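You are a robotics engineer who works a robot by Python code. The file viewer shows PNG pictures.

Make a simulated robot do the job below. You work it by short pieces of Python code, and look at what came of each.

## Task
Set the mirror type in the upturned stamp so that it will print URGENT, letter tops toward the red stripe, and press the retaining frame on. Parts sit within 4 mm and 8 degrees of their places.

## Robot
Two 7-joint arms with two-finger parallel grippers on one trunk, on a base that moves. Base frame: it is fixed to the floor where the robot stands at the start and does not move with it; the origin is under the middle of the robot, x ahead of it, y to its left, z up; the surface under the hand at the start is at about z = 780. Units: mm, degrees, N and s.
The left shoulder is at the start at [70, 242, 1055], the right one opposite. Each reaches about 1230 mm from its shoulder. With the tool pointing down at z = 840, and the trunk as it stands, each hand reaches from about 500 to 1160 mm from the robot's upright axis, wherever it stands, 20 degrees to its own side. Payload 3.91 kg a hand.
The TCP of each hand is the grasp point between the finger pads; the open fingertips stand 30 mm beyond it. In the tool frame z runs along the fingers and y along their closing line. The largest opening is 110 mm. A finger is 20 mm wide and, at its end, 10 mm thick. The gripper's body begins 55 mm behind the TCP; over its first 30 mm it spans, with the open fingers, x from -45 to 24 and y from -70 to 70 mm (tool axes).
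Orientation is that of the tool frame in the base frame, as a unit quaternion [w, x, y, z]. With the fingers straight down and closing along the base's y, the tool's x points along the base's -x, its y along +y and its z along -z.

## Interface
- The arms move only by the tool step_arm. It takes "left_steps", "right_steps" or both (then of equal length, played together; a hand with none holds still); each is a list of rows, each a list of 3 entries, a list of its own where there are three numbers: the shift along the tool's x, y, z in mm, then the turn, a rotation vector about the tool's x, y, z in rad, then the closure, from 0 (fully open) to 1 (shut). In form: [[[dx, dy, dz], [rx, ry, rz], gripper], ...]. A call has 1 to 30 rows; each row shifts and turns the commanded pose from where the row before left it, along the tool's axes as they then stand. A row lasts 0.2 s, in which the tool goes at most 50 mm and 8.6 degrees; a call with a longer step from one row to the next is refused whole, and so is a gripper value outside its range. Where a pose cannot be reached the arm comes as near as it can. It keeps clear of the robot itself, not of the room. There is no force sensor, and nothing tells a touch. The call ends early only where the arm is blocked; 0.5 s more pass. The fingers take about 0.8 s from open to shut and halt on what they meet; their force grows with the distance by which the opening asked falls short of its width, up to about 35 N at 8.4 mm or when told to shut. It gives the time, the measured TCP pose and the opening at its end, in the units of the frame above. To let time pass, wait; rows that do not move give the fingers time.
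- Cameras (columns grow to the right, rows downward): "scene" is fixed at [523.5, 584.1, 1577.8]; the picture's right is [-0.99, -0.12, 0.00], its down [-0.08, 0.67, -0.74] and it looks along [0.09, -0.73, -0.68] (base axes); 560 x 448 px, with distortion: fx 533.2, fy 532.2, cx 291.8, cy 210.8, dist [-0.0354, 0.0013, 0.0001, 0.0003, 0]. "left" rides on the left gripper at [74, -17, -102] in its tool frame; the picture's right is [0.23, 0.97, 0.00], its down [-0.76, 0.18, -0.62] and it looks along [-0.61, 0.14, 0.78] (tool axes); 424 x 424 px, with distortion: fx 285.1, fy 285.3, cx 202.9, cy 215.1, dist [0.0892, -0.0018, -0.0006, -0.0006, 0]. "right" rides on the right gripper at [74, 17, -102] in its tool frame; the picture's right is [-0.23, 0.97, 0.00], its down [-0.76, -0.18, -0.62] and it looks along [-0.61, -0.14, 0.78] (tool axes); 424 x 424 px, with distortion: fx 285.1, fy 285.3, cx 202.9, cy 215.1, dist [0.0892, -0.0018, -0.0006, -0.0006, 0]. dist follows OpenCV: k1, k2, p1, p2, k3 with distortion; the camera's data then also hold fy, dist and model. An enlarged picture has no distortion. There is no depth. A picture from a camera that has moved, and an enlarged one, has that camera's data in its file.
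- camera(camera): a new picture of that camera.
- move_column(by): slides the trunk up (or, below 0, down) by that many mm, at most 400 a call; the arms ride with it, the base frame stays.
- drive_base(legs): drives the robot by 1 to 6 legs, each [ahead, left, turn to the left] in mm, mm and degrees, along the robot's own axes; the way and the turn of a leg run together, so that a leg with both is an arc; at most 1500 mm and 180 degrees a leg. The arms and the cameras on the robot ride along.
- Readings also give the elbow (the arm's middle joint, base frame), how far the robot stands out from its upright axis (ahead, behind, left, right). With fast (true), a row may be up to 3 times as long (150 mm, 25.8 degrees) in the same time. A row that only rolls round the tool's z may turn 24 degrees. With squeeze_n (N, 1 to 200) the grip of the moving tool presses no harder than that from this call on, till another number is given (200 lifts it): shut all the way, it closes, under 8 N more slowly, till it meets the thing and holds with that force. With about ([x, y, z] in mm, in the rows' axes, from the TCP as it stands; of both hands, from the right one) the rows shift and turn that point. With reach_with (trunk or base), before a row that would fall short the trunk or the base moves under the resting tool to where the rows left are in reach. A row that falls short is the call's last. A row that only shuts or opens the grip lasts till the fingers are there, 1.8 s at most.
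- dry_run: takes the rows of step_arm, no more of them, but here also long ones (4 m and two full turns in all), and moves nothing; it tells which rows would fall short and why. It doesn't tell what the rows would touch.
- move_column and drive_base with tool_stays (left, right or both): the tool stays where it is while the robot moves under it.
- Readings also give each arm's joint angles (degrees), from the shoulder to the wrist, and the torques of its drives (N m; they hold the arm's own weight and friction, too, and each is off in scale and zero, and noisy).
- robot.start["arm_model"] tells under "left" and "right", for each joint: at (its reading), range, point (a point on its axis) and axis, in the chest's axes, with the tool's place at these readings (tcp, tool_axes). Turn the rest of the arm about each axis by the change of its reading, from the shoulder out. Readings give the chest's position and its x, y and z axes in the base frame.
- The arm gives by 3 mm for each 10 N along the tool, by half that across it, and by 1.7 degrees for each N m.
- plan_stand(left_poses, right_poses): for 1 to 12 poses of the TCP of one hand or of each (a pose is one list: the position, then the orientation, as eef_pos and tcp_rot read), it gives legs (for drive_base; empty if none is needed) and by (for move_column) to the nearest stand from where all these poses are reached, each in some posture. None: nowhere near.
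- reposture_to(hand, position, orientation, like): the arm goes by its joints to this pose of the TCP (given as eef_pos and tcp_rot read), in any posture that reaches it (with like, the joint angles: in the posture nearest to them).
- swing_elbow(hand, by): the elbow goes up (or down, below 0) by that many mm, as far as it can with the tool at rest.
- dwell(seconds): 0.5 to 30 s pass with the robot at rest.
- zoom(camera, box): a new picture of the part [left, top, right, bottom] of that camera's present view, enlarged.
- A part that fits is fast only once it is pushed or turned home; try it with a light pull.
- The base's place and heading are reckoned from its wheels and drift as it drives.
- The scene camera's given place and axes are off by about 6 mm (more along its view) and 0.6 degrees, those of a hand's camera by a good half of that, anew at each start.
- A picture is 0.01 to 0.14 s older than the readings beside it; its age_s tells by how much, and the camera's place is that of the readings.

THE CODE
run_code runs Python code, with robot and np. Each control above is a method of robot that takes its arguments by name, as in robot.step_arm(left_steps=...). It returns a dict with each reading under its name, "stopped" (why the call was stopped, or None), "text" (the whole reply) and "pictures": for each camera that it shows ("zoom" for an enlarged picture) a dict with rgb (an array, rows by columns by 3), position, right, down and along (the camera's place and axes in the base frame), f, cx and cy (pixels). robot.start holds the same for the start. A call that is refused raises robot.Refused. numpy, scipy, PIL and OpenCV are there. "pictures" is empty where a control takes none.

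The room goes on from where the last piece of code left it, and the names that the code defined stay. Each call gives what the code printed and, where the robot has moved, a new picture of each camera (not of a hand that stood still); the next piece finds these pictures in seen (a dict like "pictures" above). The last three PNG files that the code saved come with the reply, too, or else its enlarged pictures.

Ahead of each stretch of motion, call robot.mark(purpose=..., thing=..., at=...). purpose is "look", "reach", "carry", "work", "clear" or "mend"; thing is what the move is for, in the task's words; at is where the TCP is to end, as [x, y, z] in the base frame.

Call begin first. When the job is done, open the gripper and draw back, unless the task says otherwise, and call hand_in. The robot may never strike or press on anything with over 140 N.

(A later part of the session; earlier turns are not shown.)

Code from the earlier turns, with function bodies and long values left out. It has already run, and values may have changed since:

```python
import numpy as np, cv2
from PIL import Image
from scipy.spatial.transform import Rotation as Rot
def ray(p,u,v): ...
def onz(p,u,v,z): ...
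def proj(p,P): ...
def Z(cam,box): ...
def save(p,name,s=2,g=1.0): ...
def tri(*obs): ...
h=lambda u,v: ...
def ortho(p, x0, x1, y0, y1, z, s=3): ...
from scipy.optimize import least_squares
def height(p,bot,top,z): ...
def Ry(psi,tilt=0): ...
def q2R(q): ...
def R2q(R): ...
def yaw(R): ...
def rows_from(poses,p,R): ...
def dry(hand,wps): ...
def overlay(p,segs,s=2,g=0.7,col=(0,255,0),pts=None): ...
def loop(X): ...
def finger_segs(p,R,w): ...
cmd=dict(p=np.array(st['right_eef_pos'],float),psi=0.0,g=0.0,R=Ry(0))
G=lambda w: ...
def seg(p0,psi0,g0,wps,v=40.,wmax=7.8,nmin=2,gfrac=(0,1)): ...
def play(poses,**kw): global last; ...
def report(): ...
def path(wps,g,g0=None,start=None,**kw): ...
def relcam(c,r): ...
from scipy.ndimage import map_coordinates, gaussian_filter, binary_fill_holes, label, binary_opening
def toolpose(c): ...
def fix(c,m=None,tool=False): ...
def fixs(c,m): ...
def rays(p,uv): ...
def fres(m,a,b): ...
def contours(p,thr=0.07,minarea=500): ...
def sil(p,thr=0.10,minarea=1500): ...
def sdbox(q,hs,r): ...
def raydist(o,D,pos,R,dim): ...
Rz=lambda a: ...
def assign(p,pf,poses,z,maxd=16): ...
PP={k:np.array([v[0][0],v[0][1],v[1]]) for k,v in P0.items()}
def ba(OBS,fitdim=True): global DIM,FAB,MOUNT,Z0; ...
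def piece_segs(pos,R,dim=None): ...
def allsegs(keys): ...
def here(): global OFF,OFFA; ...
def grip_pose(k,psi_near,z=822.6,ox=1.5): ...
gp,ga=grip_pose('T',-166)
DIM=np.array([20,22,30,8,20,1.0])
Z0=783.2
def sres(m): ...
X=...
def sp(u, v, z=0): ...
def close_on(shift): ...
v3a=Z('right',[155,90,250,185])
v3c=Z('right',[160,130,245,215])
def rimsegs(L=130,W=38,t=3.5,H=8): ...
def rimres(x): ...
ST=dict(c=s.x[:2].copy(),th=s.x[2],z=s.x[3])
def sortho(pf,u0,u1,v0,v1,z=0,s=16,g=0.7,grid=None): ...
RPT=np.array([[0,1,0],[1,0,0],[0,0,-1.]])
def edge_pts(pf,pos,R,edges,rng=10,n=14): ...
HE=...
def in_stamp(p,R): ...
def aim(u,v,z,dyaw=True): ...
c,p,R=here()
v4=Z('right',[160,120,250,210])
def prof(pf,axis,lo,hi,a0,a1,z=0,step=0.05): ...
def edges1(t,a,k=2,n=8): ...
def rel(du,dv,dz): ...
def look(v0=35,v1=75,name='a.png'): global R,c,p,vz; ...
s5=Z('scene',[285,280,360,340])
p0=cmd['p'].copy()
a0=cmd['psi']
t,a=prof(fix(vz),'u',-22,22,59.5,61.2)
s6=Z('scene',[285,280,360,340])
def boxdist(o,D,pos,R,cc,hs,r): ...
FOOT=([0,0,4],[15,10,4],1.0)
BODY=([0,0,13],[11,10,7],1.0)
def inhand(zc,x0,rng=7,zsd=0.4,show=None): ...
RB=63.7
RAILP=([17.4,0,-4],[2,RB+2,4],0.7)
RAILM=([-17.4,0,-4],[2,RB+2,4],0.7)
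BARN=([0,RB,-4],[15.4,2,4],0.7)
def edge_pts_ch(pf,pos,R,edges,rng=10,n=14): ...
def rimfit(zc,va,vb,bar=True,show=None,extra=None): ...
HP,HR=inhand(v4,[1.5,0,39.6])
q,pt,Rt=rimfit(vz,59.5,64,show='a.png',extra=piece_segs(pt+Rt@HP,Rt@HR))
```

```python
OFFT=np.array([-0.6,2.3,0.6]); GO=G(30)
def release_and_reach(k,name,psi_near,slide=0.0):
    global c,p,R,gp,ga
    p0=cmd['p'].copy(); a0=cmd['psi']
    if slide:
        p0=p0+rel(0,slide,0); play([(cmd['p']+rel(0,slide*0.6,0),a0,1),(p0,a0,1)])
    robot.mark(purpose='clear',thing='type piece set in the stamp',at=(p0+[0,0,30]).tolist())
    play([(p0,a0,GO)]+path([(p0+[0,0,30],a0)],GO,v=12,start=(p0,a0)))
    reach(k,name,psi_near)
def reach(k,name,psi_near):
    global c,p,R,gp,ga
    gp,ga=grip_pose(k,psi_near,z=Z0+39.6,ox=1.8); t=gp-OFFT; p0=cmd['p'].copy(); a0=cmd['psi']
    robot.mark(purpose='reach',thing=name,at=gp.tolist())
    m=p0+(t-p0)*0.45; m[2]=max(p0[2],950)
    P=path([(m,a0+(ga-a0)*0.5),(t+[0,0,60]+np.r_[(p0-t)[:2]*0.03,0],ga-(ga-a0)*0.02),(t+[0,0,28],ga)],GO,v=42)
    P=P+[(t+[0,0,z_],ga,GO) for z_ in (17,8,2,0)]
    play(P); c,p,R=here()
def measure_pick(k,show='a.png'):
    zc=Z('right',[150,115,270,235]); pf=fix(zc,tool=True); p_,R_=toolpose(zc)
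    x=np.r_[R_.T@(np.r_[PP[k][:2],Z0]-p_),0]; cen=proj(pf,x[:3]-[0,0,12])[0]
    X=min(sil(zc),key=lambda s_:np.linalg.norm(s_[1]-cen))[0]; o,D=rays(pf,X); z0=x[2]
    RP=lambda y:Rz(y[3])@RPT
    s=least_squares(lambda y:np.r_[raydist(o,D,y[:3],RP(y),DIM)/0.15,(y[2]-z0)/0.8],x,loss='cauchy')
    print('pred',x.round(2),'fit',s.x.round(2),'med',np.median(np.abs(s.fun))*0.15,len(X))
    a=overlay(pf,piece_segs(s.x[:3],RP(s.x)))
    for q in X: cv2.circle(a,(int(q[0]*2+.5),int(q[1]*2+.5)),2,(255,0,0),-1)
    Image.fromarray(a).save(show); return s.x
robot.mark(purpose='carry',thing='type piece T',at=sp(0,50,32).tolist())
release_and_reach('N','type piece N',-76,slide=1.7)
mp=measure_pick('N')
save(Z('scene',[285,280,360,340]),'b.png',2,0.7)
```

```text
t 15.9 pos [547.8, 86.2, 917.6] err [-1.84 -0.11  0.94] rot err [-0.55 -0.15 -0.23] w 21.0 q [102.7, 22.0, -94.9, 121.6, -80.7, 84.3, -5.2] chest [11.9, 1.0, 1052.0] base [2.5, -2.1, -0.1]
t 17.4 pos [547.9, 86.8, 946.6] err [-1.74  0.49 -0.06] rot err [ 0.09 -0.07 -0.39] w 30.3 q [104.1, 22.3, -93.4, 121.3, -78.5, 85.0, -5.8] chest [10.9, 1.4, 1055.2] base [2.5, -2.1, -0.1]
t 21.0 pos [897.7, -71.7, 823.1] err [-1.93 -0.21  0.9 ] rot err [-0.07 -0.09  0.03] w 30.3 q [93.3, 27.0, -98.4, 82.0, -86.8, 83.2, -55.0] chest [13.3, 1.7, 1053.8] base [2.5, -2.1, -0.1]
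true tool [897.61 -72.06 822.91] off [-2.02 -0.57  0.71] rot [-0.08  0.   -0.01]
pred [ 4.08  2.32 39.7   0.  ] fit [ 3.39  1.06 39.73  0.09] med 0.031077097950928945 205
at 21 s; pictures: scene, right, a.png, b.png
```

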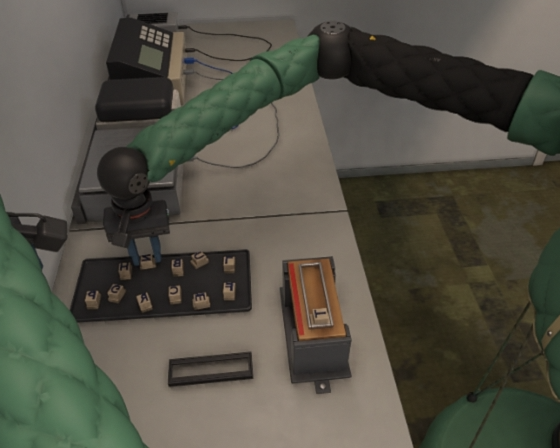

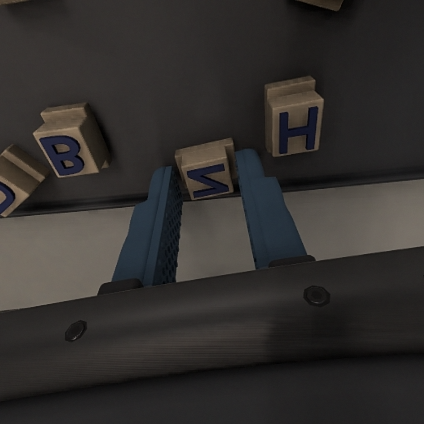

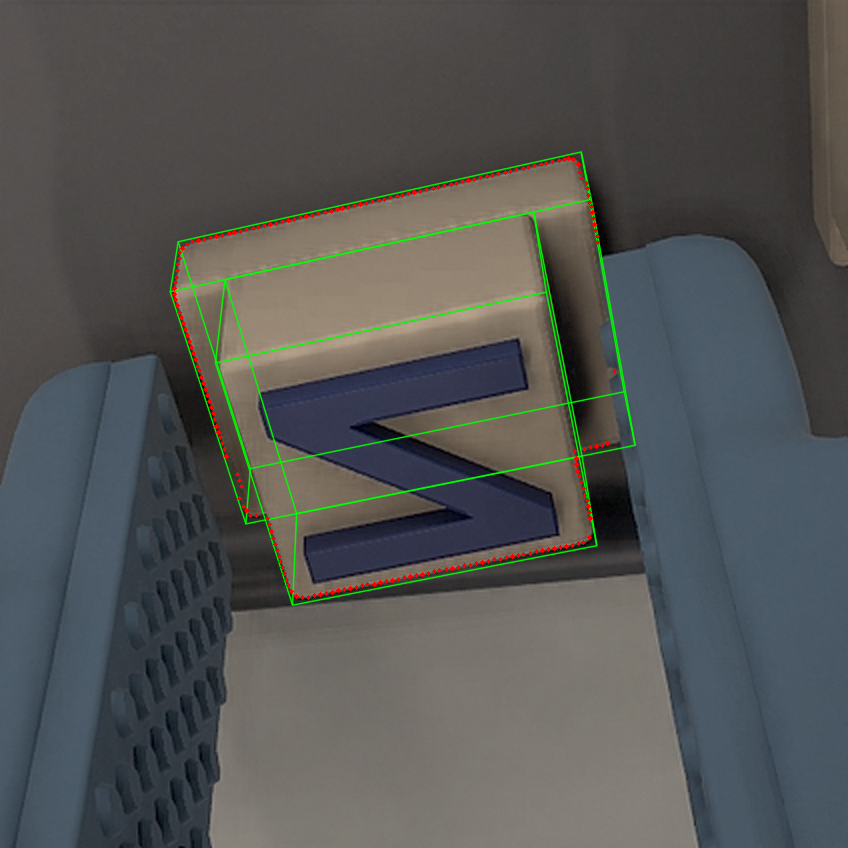

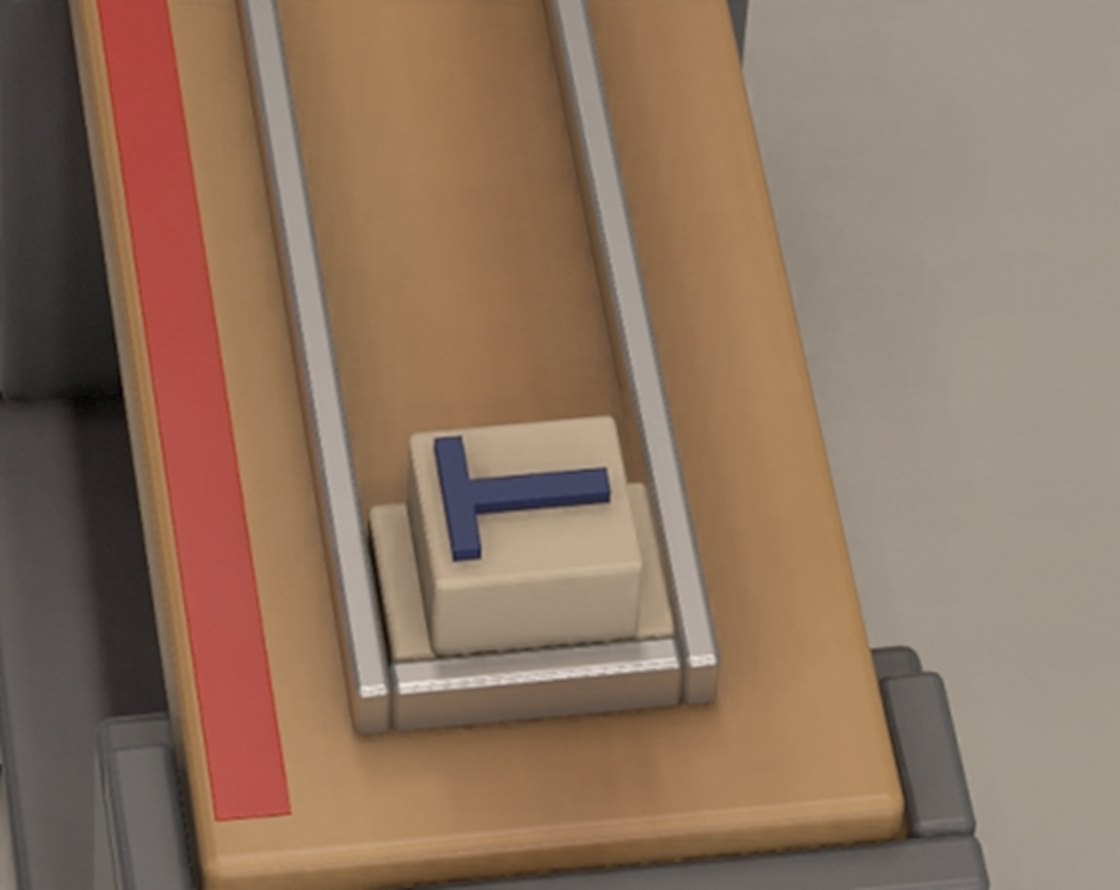

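```python
OFFS=np.array([-1.3,0.8,-1.2])
def grip_and_carry(name,mp,v,gap=4.5,zh=4.0,ox=2.2,g0=None):
    global c,p,R,HP,HR
    Rt=cmd['R']; sh=Rt[:,0]*(mp[0]-ox)+Rt[:,1]*mp[1]
    robot.mark(purpose='reach',thing=name,at=(cmd['p']+sh+OFF).tolist())
    w=close_on(sh); assert 19<w<23
    HP=np.array([ox,0,mp[2]]); HR=RPT; a1=ST['th']-90
    tg=sp(0,v-gap,zh)-Ry(a1)@HP; t=tg-OFFS; p0=cmd['p'].copy(); a0=cmd['psi']
    robot.mark(purpose='carry',thing=name,at=tg.tolist())
    d=(t-p0)*[1,1,0]; n=d/np.linalg.norm(d)
    P=path([(p0+[0,0,32],a0),(p0+d*0.18+[0,0,100],a0+(a1-a0)*0.25),(t-n*65+[0,0,42],a0+(a1-a0)*0.88),(t+[0,0,24],a1)],1.0,v=42)
    P+=[(t+[0,0,z_],a1,1.0) for z_ in (14,6,1.5,0)]
    play(P); c,p,R=here()
grip_and_carry('type piece N',mp,31.7)
vz=Z('right',[150,75,275,210]); vh=Z('right',[160,125,250,215])
save(vz,'a.png',2,0.7); save(Z('scene',[285,270,360,330]),'b.png',2,0.7)
```

```text
t 22.1 pos [899.1, -68.8, 824.6] err [-1.13  1.21  2.4 ] rot err [-0.09  0.07  0.03] w 21.0 q [94.4, 26.6, -99.8, 81.6, -85.4, 82.6, -55.2] chest [11.0, 0.5, 1050.4] base [2.5, -2.1, -0.1]
t 25.6 pos [554.4, 60.9, 927.5] err [-1.62  0.98 -1.22] rot err [0.07 0.09 0.18] w 21.2 q [102.7, 25.4, -94.6, 122.8, -80.3, 84.5, -7.6] chest [10.5, 1.9, 1055.9] base [2.5, -2.1, -0.1]
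true tool [554.49  60.4  927.94] off [-1.53  0.48 -0.78] rot [0.05 0.13 0.19]
at 26 s; pictures: scene, right, a.png, b.png
```

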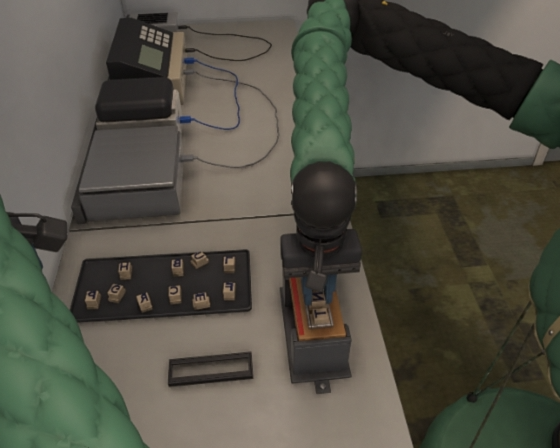

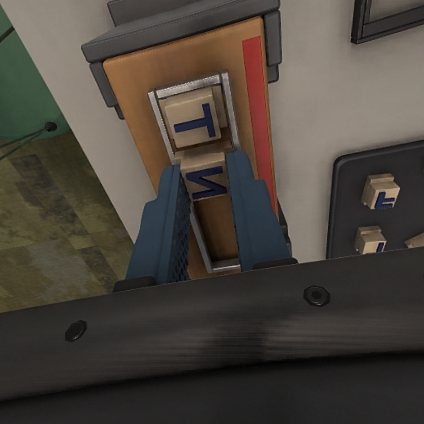

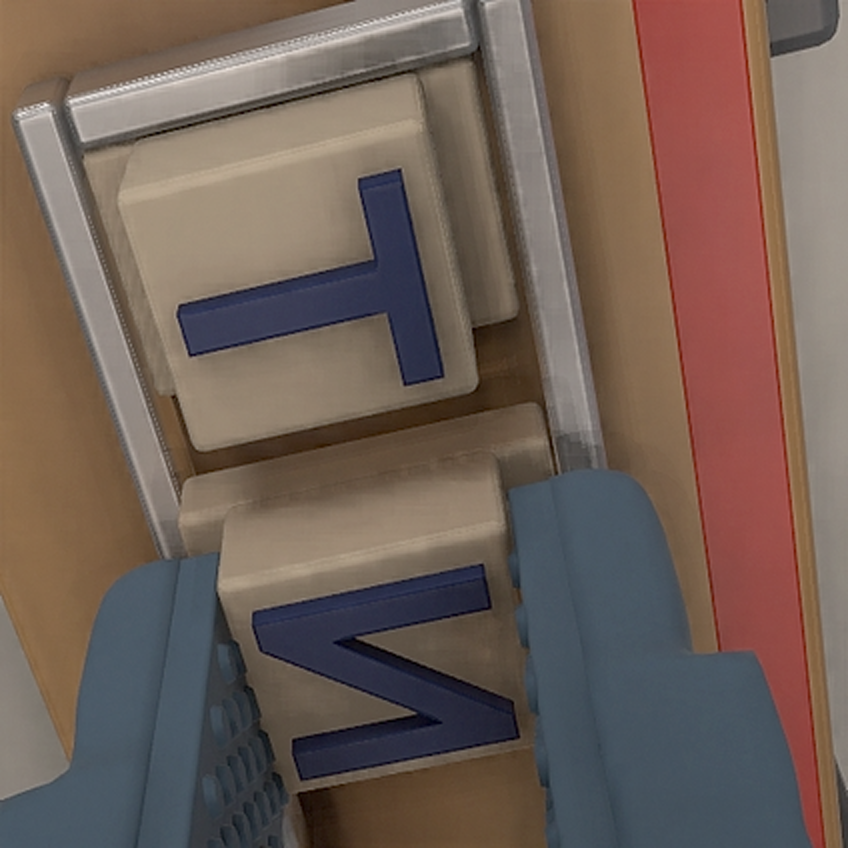

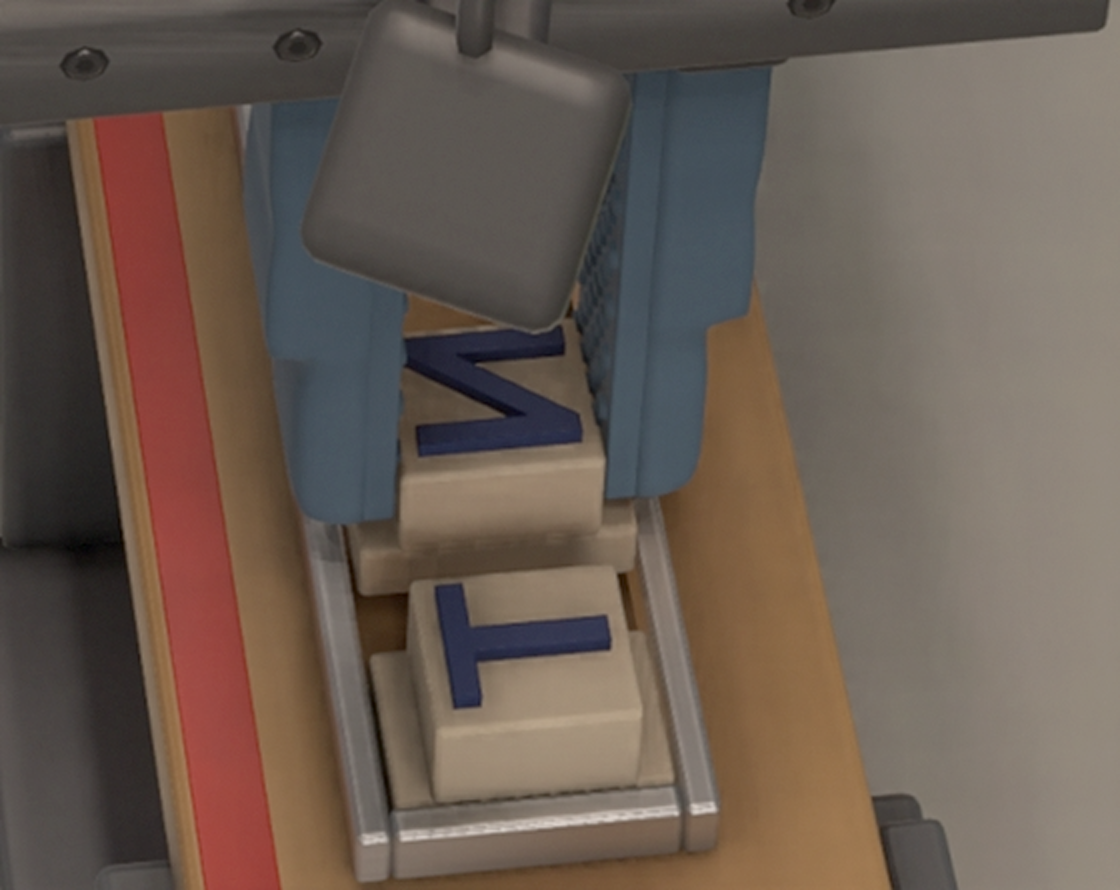

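```python
ZF=-7.2
def neighbour(q,v,show=None):
    """v of a set piece's centre, from its foot's far edge (stripe side) and its top's far edge"""
    S0=np.r_[ST['c'],ST['z']]; RS=Rz(ST['th']); out=[]; U=[]
    for E,B,rg in ((((11.8,-9.9,7.6),(13.6,-9.9,7.6)),FOOT,9),(((-8,-9.8,19.7),(8,-9.8,19.7)),BODY,5)):
        vv=v if not out else out[0]
        uv=edge_pts(q,sp(0,vv,ZF),RS,[E],rng=rg); o,D=rays(q,uv); U.append(uv)
        s=least_squares(lambda y:boxdist(o,D,sp(0,y[0],ZF),RS,*B)/0.15,[vv-1],loss='soft_l1'); out.append(s.x[0])
    return np.array(out),np.vstack(U)
def survey(vn,bar=True,z0=None):
    global HP,HR,q,pt,Rt,X,E_
    HP,HR=inhand(vh,[HP[0],0,HP[2] if z0 is None else z0],rng=10,zsd=0.2)
    q,pt,Rt=rimfit(vz,vn-8,vn+8,bar=bar); nv,U=neighbour(q,vn)
    X,E_=in_stamp(pt,Rt); print('piece',X.round(2),'angles',E_.round(2),'neighbour v',nv.round(2),'gap',(nv-20-X[1]).round(2))
    a=overlay(q,rimsegs(2*RB+4,38.8,4,7)+piece_segs(pt+Rt@HP,Rt@HR))
    for u_ in U: cv2.circle(a,(int(u_[0]*2+.5),int(u_[1]*2+.5)),2,(255,0,0),-1)
    Image.fromarray(a).save('a.png')
    Image.fromarray(sortho(q,-25,25,vn-30,vn+15,s=20,grid=([-19.4,-15.4,15.4,19.4],[]))).save('b.png')
    return nv
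nv=survey(51.7)
```

```text
in hand [ 1.87  0.14 39.73  1.85 -6.5   1.06] rms 0.08
cam corr [ 0.45 -0.6  -1.87] rms 0.04
piece [ 0.2  26.06  2.55] angles [-6.43  1.95 -0.85] neighbour v [52.21 52.15] gap [6.15 6.09]
at 26 s; pictures: a.png, b.png
```

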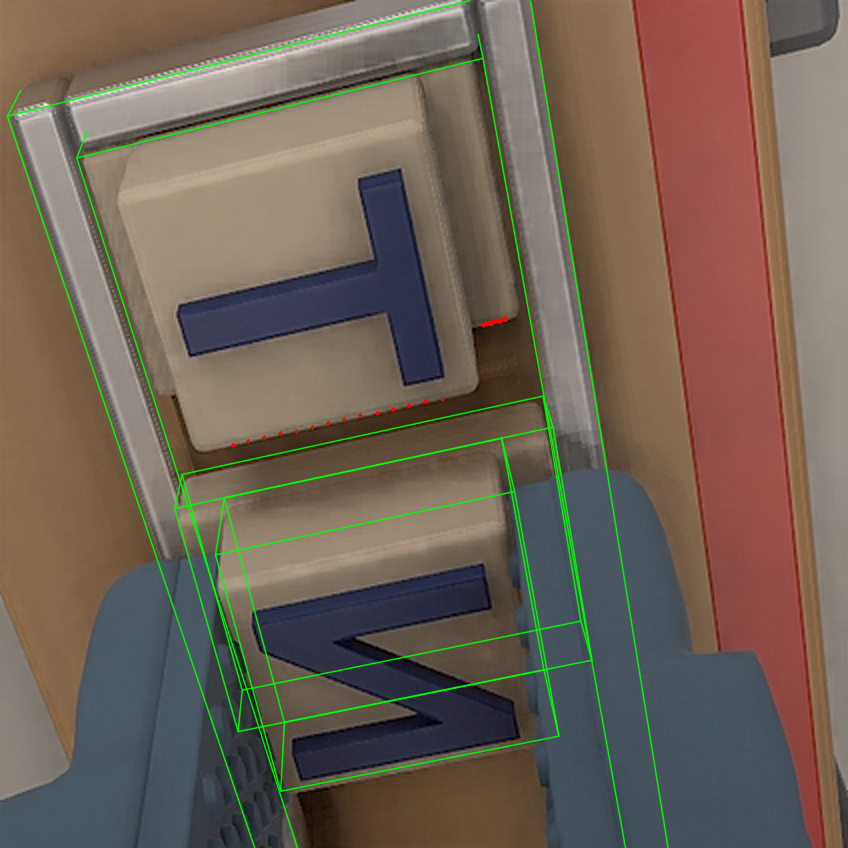

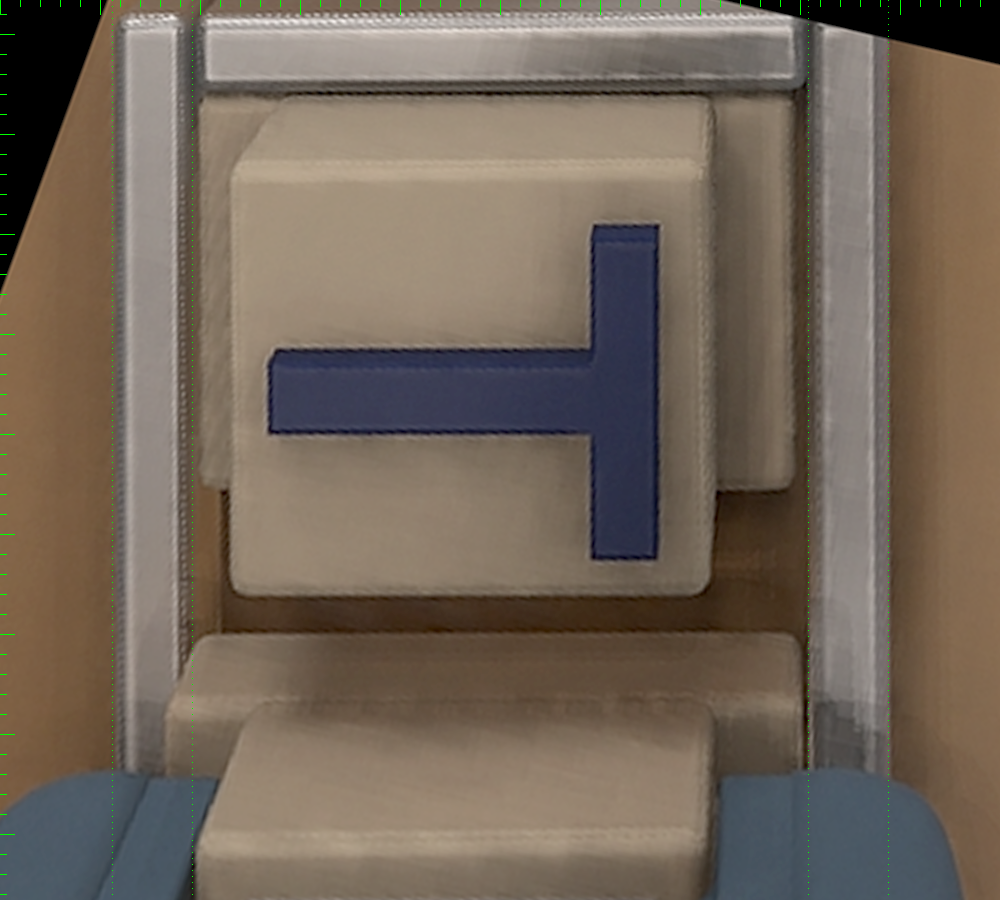

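```python
def inhand(zc,x0,rng=9,zsd=0.25,show=None):
    pf=fix(zc,tool=True); x=np.r_[x0,0,0,0]
    RP=lambda y:Rot.from_rotvec(np.radians(y[3:])).as_matrix()@RPT
    for it in range(3):
        uf=edge_pts(pf,x[:3],RP(x),HE[:3] if it else HE[:1],rng=rng if it==0 else 4); o,Df=rays(pf,uf)
        ub=edge_pts(pf,x[:3],RP(x),HE[3:5] if it==2 else HE[4:5],rng=3); o,Db=rays(pf,ub)
        f=lambda y:np.r_[boxdist(o,Df,y[:3],RP(y),*FOOT)/0.15,boxdist(o,Db,y[:3],RP(y),*BODY)/(0.3 if it else 30),(y[2]-x0[2])/zsd*3,y[3]/0.1,y[4]/0.15,y[5]/0.3,y[1]/0.3]
        s=least_squares(f,x,loss='soft_l1'); x=s.x
    print('in hand',x.round(2),'rms',(np.sqrt(np.mean(s.fun[:-5]**2))*0.15).round(2))
    return x[:3],RP(x)
HP=np.array([2.2,0,39.7]); nv=survey(51.7)
def insert(du,dv,z,name,dpsi=0.0,pre=0.25):
    global c,p,R,vz,vh
    p0=cmd['p'].copy(); a0=cmd['psi']+dpsi; D=z-ZF
    robot.mark(purpose='carry',thing=name,at=(p+rel(du,dv,-D)).tolist())
    W=[(du,dv*pre*0.5,0),(du,dv*pre,-z*0.5),(du,dv*(pre+0.1),-z-2),(du,dv*0.6,-D+2.2),(du,dv*0.85,-D+0.6),(du,dv,-D+0.4),(du,dv,-D-0.4)]
    play([(p0+rel(*w),a0,1) for w in W]); c,p,R=here()
    vz=Z('right',[140,60,285,210]); vh=Z('right',[160,125,250,215])
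    save(vz,'a.png',2,0.7); save(Z('scene',[280,262,365,330]),'b.png',2,0.7)
insert(-X[0],nv.mean()-20-X[1]+1.1,X[2],'type piece N')
q,pt,Rt=rimfit(vz,45,58); print(in_stamp(pt,Rt))
Image.fromarray(sortho(q,-25,25,20,68,s=18,grid=([-19.4,-15.4,15.4,19.4],[]))).save('c.png')
```

```text
in hand [ 2.37e+00  3.20e-01  3.97e+01 -1.00e-02 -5.00e-02  1.90e-01] rms 0.07
cam corr [ 0.45 -0.6  -1.87] rms 0.04
piece [ 0.39 26.56  2.58] angles [0.02 0.11 0.  ] neighbour v [52.21 52.15] gap [5.65 5.58]
t 27.2 pos [552.6, 66.5, 921.1] err [-1.43  0.15  2.56] rot err [-0.25  0.05  0.34] w 21.2 q [102.2, 24.3, -95.0, 122.5, -81.0, 84.4, -6.9] chest [11.6, 1.2, 1056.8] base [2.5, -2.2, -0.1]
true tool [553.74  66.24 919.8 ] off [-0.29 -0.11  1.27] rot [-0.15  0.09  0.26]
cam corr [-0.42 -0.83 -1.38] rms 0.04
(array([ 0.18204334, 32.04660117, -5.06524344]), array([-0.18000805,  0.12099254,  0.0693666 ]))
at 27 s; pictures: scene, right, a.png, b.png, c.png
```

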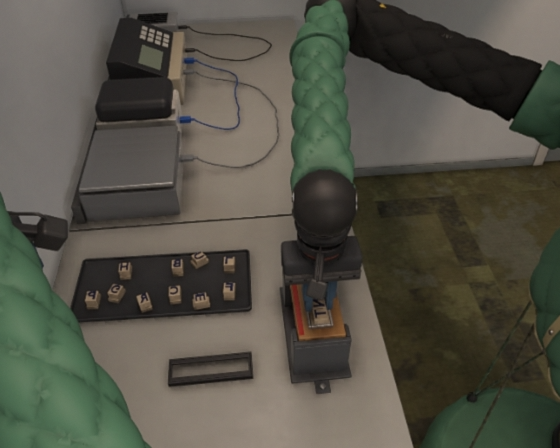

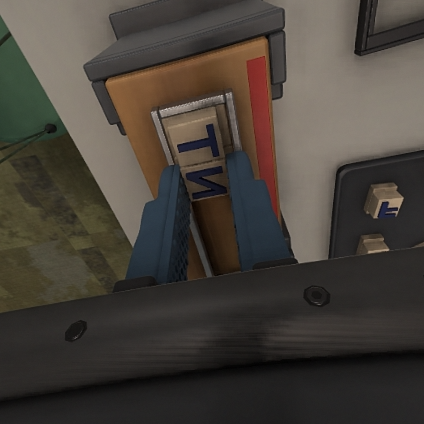

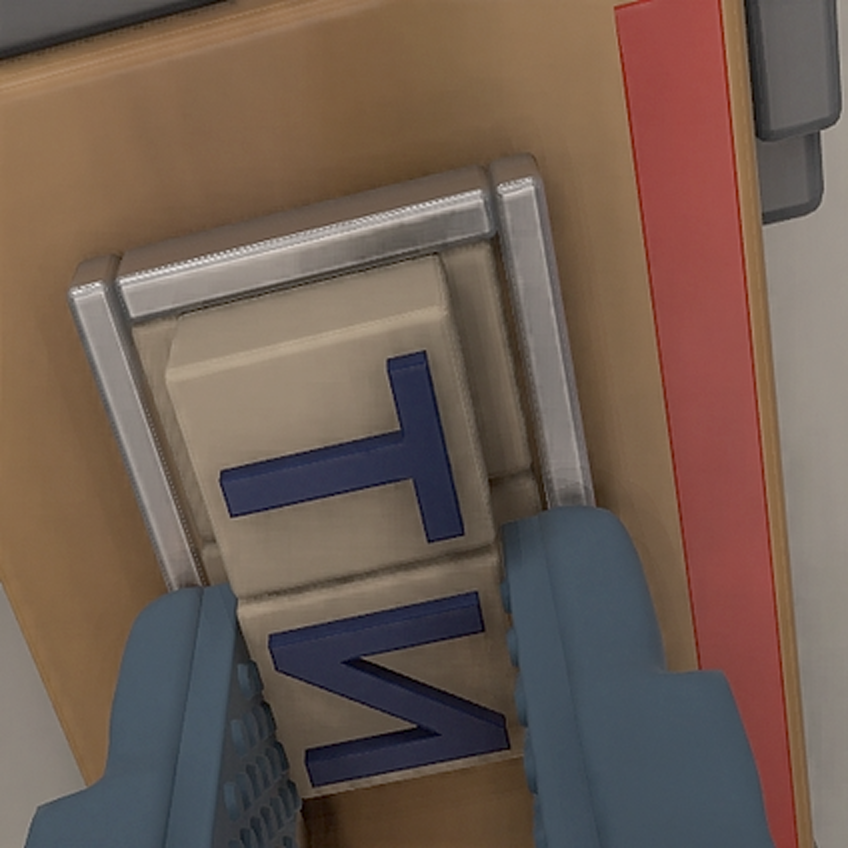

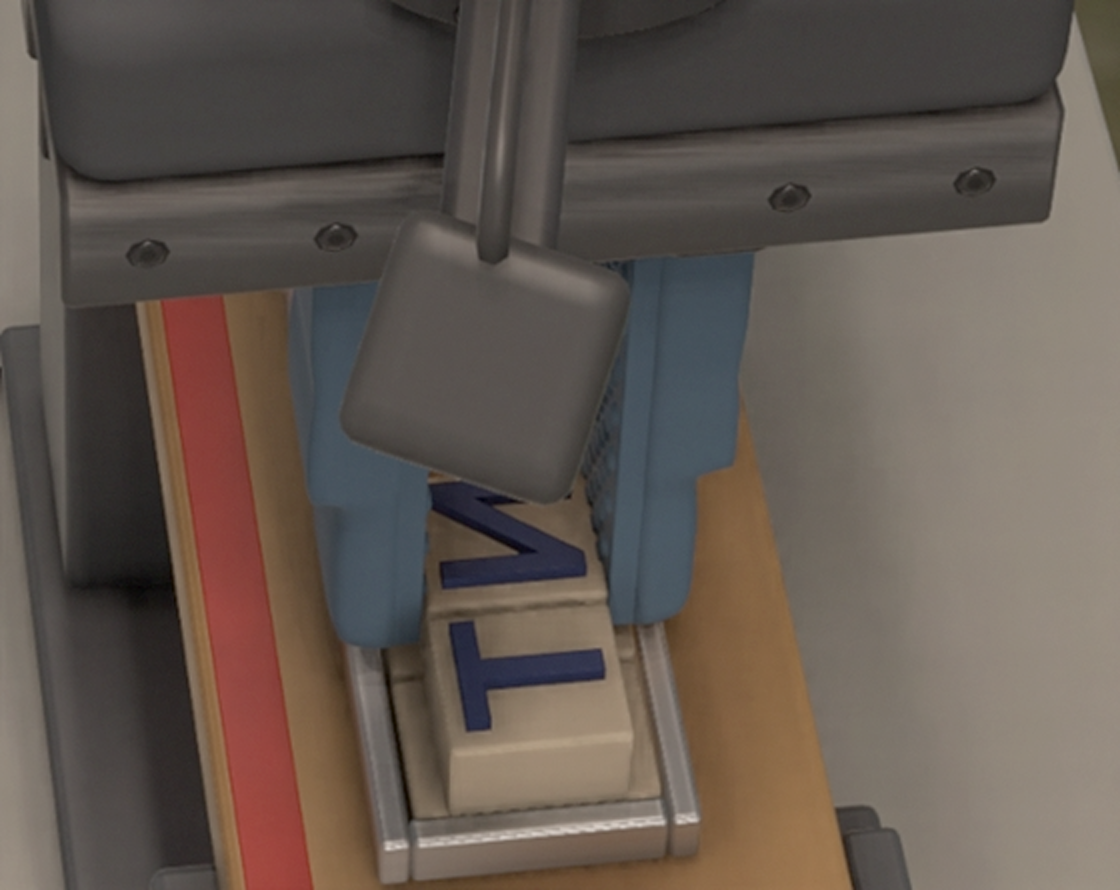

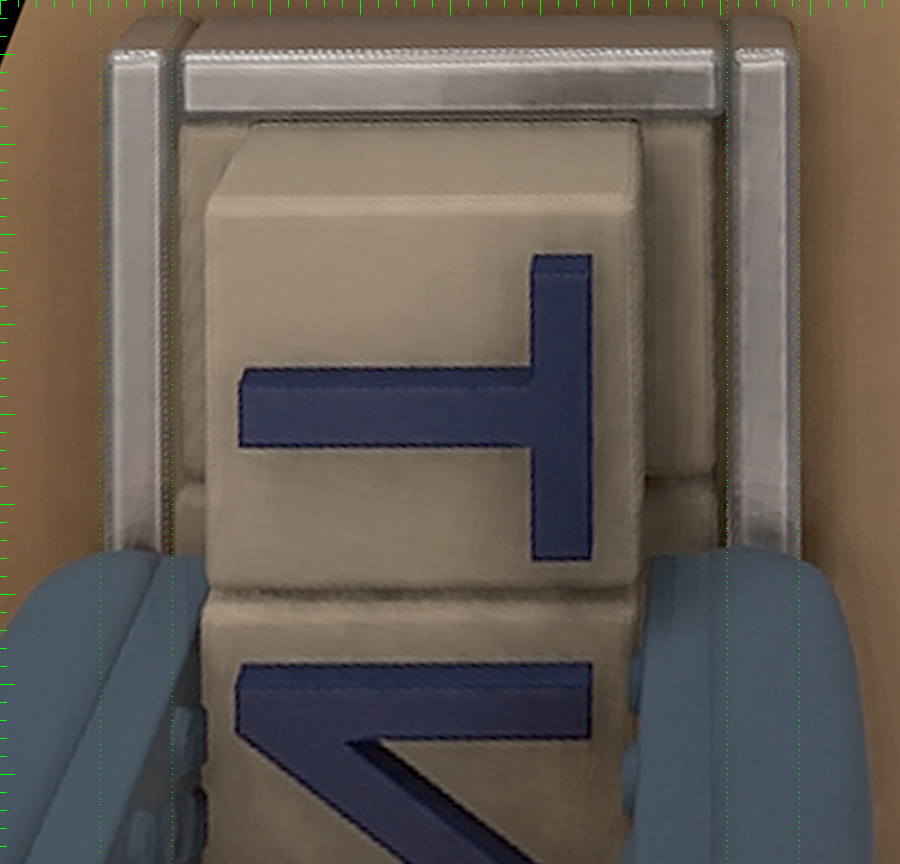

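```python
OFFT=np.array([-1.2,0.6,0.7])
def release_and_reach(k,name,psi_near,dv=0.0,dz=0.0,held='type piece'):
    p0=cmd['p']+rel(0,dv,dz); a0=cmd['psi']; P=[]
    if dv or dz:
        robot.mark(purpose='carry',thing=held,at=(p+rel(0,dv,dz)).tolist())
        play([(cmd['p']+rel(0,dv,dz)*0.6,a0,1),(p0,a0,1)])
    robot.mark(purpose='clear',thing=held,at=(p0+[0,0,30]).tolist())
    play([(p0,a0,GO)]+path([(p0+[0,0,30],a0)],GO,v=12,start=(p0,a0)))
    if k: reach(k,name,psi_near)
release_and_reach('E','type piece E',-76,dz=-2.0,held='type piece N')
mp=measure_pick('E')
save(Z('scene',[280,262,365,330]),'b.png',2,0.7)
```

```text
t 27.8 pos [553.1, 66.0, 920.0] err [-0.93 -0.35  3.46] rot err [-0.09  0.07  0.34] w 21.2 q [102.1, 24.4, -95.0, 122.5, -81.2, 84.3, -7.0] chest [11.4, 1.3, 1056.8] base [2.5, -2.1, -0.1]
t 29.4 pos [552.9, 67.6, 948.3] err [-1.13  1.25  1.76] rot err [-0.16 -0.02 -0.23] w 29.7 q [104.6, 24.5, -93.6, 121.9, -77.9, 85.3, -7.1] chest [11.0, 1.6, 1052.6] base [2.5, -2.1, -0.1]
t 32.4 pos [772.3, 11.0, 824.6] err [0.69 1.85 2.5 ] rot err [-0.41  0.01 -0.17] w 29.7 q [94.4, 26.2, -99.4, 98.6, -87.9, 82.0, -38.4] chest [12.1, 1.4, 1057.3] base [2.5, -2.1, -0.1]
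true tool [770.71  12.02 822.96] off [-0.91  2.87  0.86] rot [-0.26 -0.07 -0.19]
pred [-0.04 -1.05 39.76  0.  ] fit [ 1.87 -1.91 39.85 -0.7 ] med 0.03197300696037164 204
at 32 s; pictures: scene, right, a.png, b.png
```

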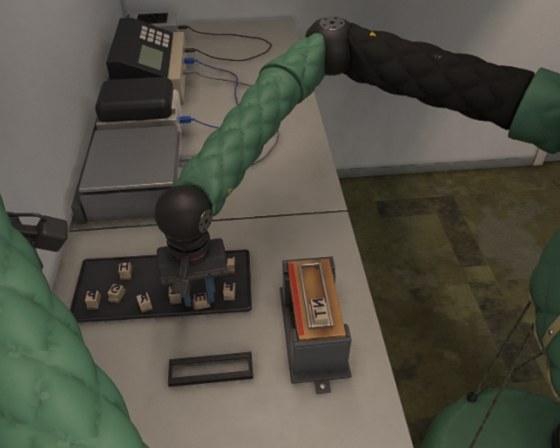

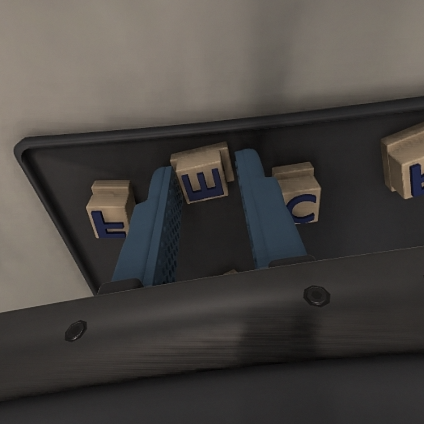

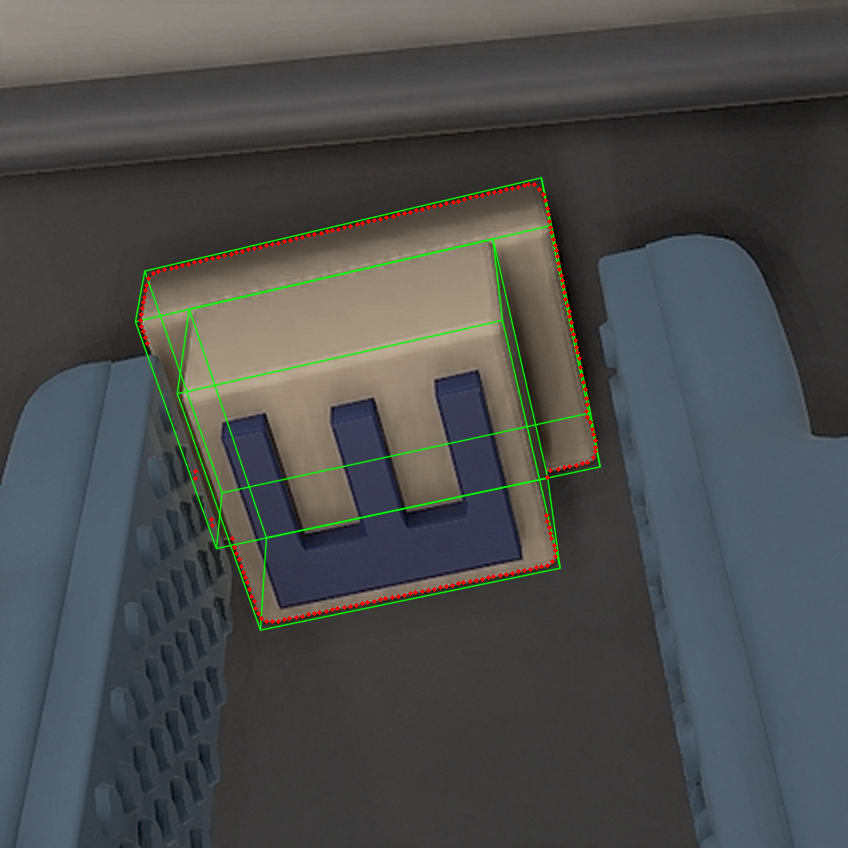

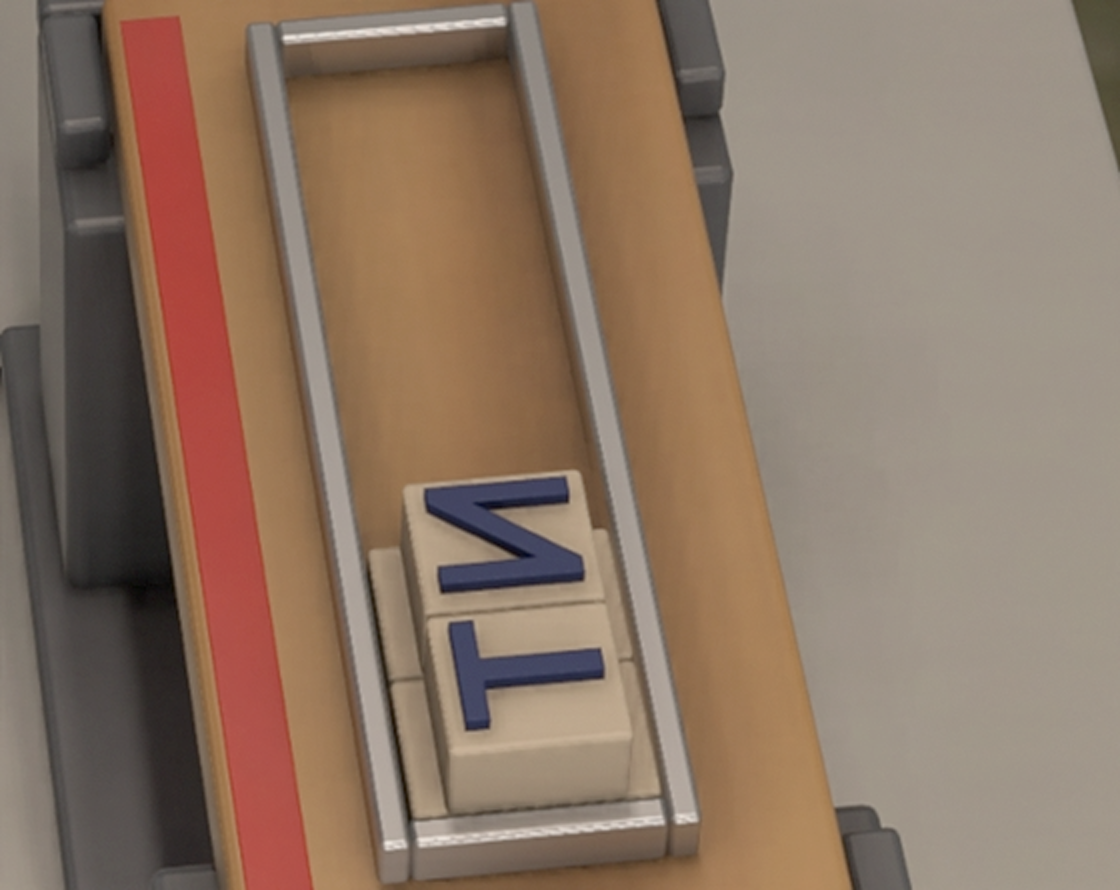

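```python
OFFS=np.array([-1.1,0.2,-1.0])
grip_and_carry('type piece E',mp,11.7)
vz=Z('right',[140,60,285,210]); vh=Z('right',[160,125,250,215])
nv=survey(31.7,bar=False)
```

```text
t 33.7 pos [769.3, 9.8, 824.0] err [-0.64  1.62  1.9 ] rot err [ 0.04  0.25 -0.24] w 21.3 q [94.3, 26.6, -99.2, 98.9, -87.7, 81.9, -38.3] chest [12.0, 1.4, 1057.3] base [2.5, -2.1, -0.1]
t 36.6 pos [559.3, 42.4, 929.2] err [-1.32  1.29  0.57] rot err [-0.39 -0.13  0.09] w 21.0 q [103.2, 27.3, -94.6, 123.3, -79.9, 85.1, -8.9] chest [10.7, 1.2, 1051.9] base [2.5, -2.1, -0.1]
true tool [559.3   41.9  928.21] off [-1.31  0.79 -0.42] rot [-0.24 -0.01  0.16]
in hand [ 2.750e+00 -1.000e-02  3.985e+01  1.000e-02  3.000e-02 -6.000e-02] rms 0.06
cam corr [ 0.54 -0.   -1.03] rms 0.04
piece [0.42 8.22 3.54] angles [-0.2   0.05  0.22] neighbour v [32.47 32.33] gap [4.25 4.11]
at 37 s; pictures: scene, right, a.png, b.png
```

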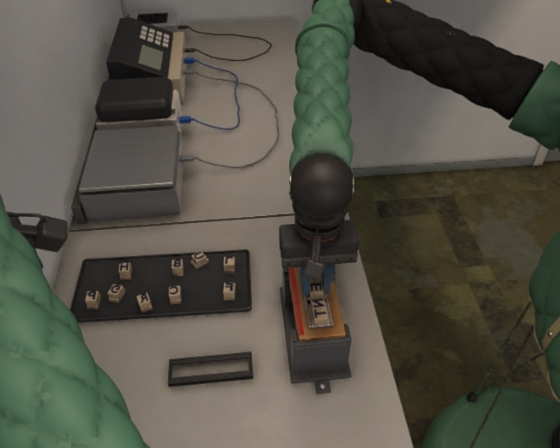

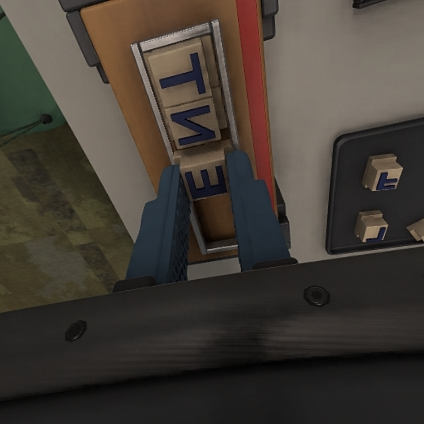

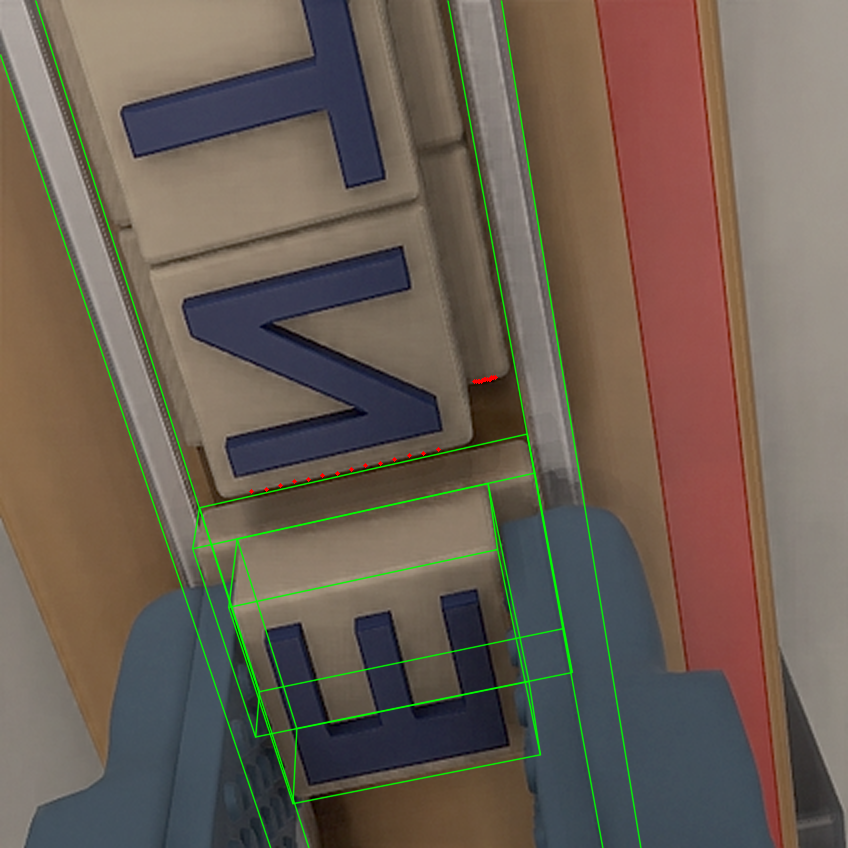

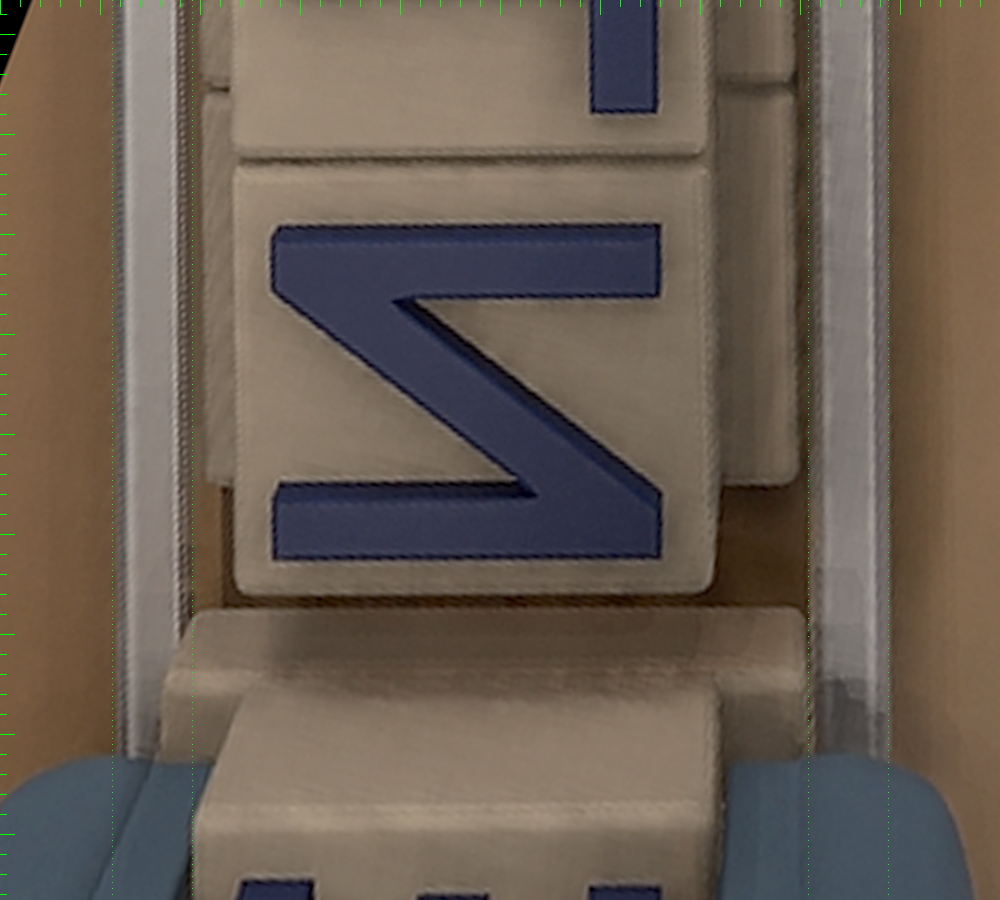

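```python
def insert(du,dv,z,name,dpsi=0.0,extra=1.0):
    global c,p,R,vz,vh
    p0=cmd['p'].copy(); a0=cmd['psi']+dpsi; D=z-ZF
    robot.mark(purpose='carry',thing=name,at=(p+rel(du,dv,-D)).tolist())
    W=[(du,dv*0.1,-0.2),(du,dv*0.2,-z*0.6),(du,dv*0.3,-z-2),(du,dv*0.45,-D+1.8),(du,dv*0.65,-D-extra*0.3),(du,dv*0.88,-D-extra*0.7),(du,dv,-D-extra)]
    play([(p0+rel(*w),a0,1) for w in W]); c,p,R=here()
    vz=Z('right',[140,60,285,210]); vh=Z('right',[160,125,250,215])
def check(vn):
    global q,pt,Rt,X,E_
    q,pt,Rt=rimfit(vz,vn-6,vn+8,bar=False); X,E_=in_stamp(pt,Rt); print(X.round(2),E_.round(2))
    Image.fromarray(sortho(q,-25,25,vn-38,vn+12,s=17,grid=([-19.4,-15.4,15.4,19.4],[]))).save('a.png')
    save(Z('scene',[280,255,365,330]),'b.png',2,0.7)
insert(-X[0],nv.mean()-20-X[1]+1.0,X[2],'type piece E'); check(31.7)
```

```text
t 38.2 pos [557.2, 45.6, 920.0] err [-1.77 -0.44  3.11] rot err [-0.39 -0.13  0.09] w 21.0 q [102.9, 26.7, -95.5, 123.4, -80.8, 84.4, -8.3] chest [10.8, 0.9, 1052.2] base [2.5, -2.1, -0.1]
true tool [557.52  45.84 917.73] off [-1.45 -0.19  0.84] rot [-0.32 -0.12  0.26]
cam corr [ 0.74  0.   -1.02] rms 0.05
[-0.12 12.4  -6.93] [-0.31 -0.03  0.32]
at 38 s; pictures: scene, right, a.png, b.png
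```

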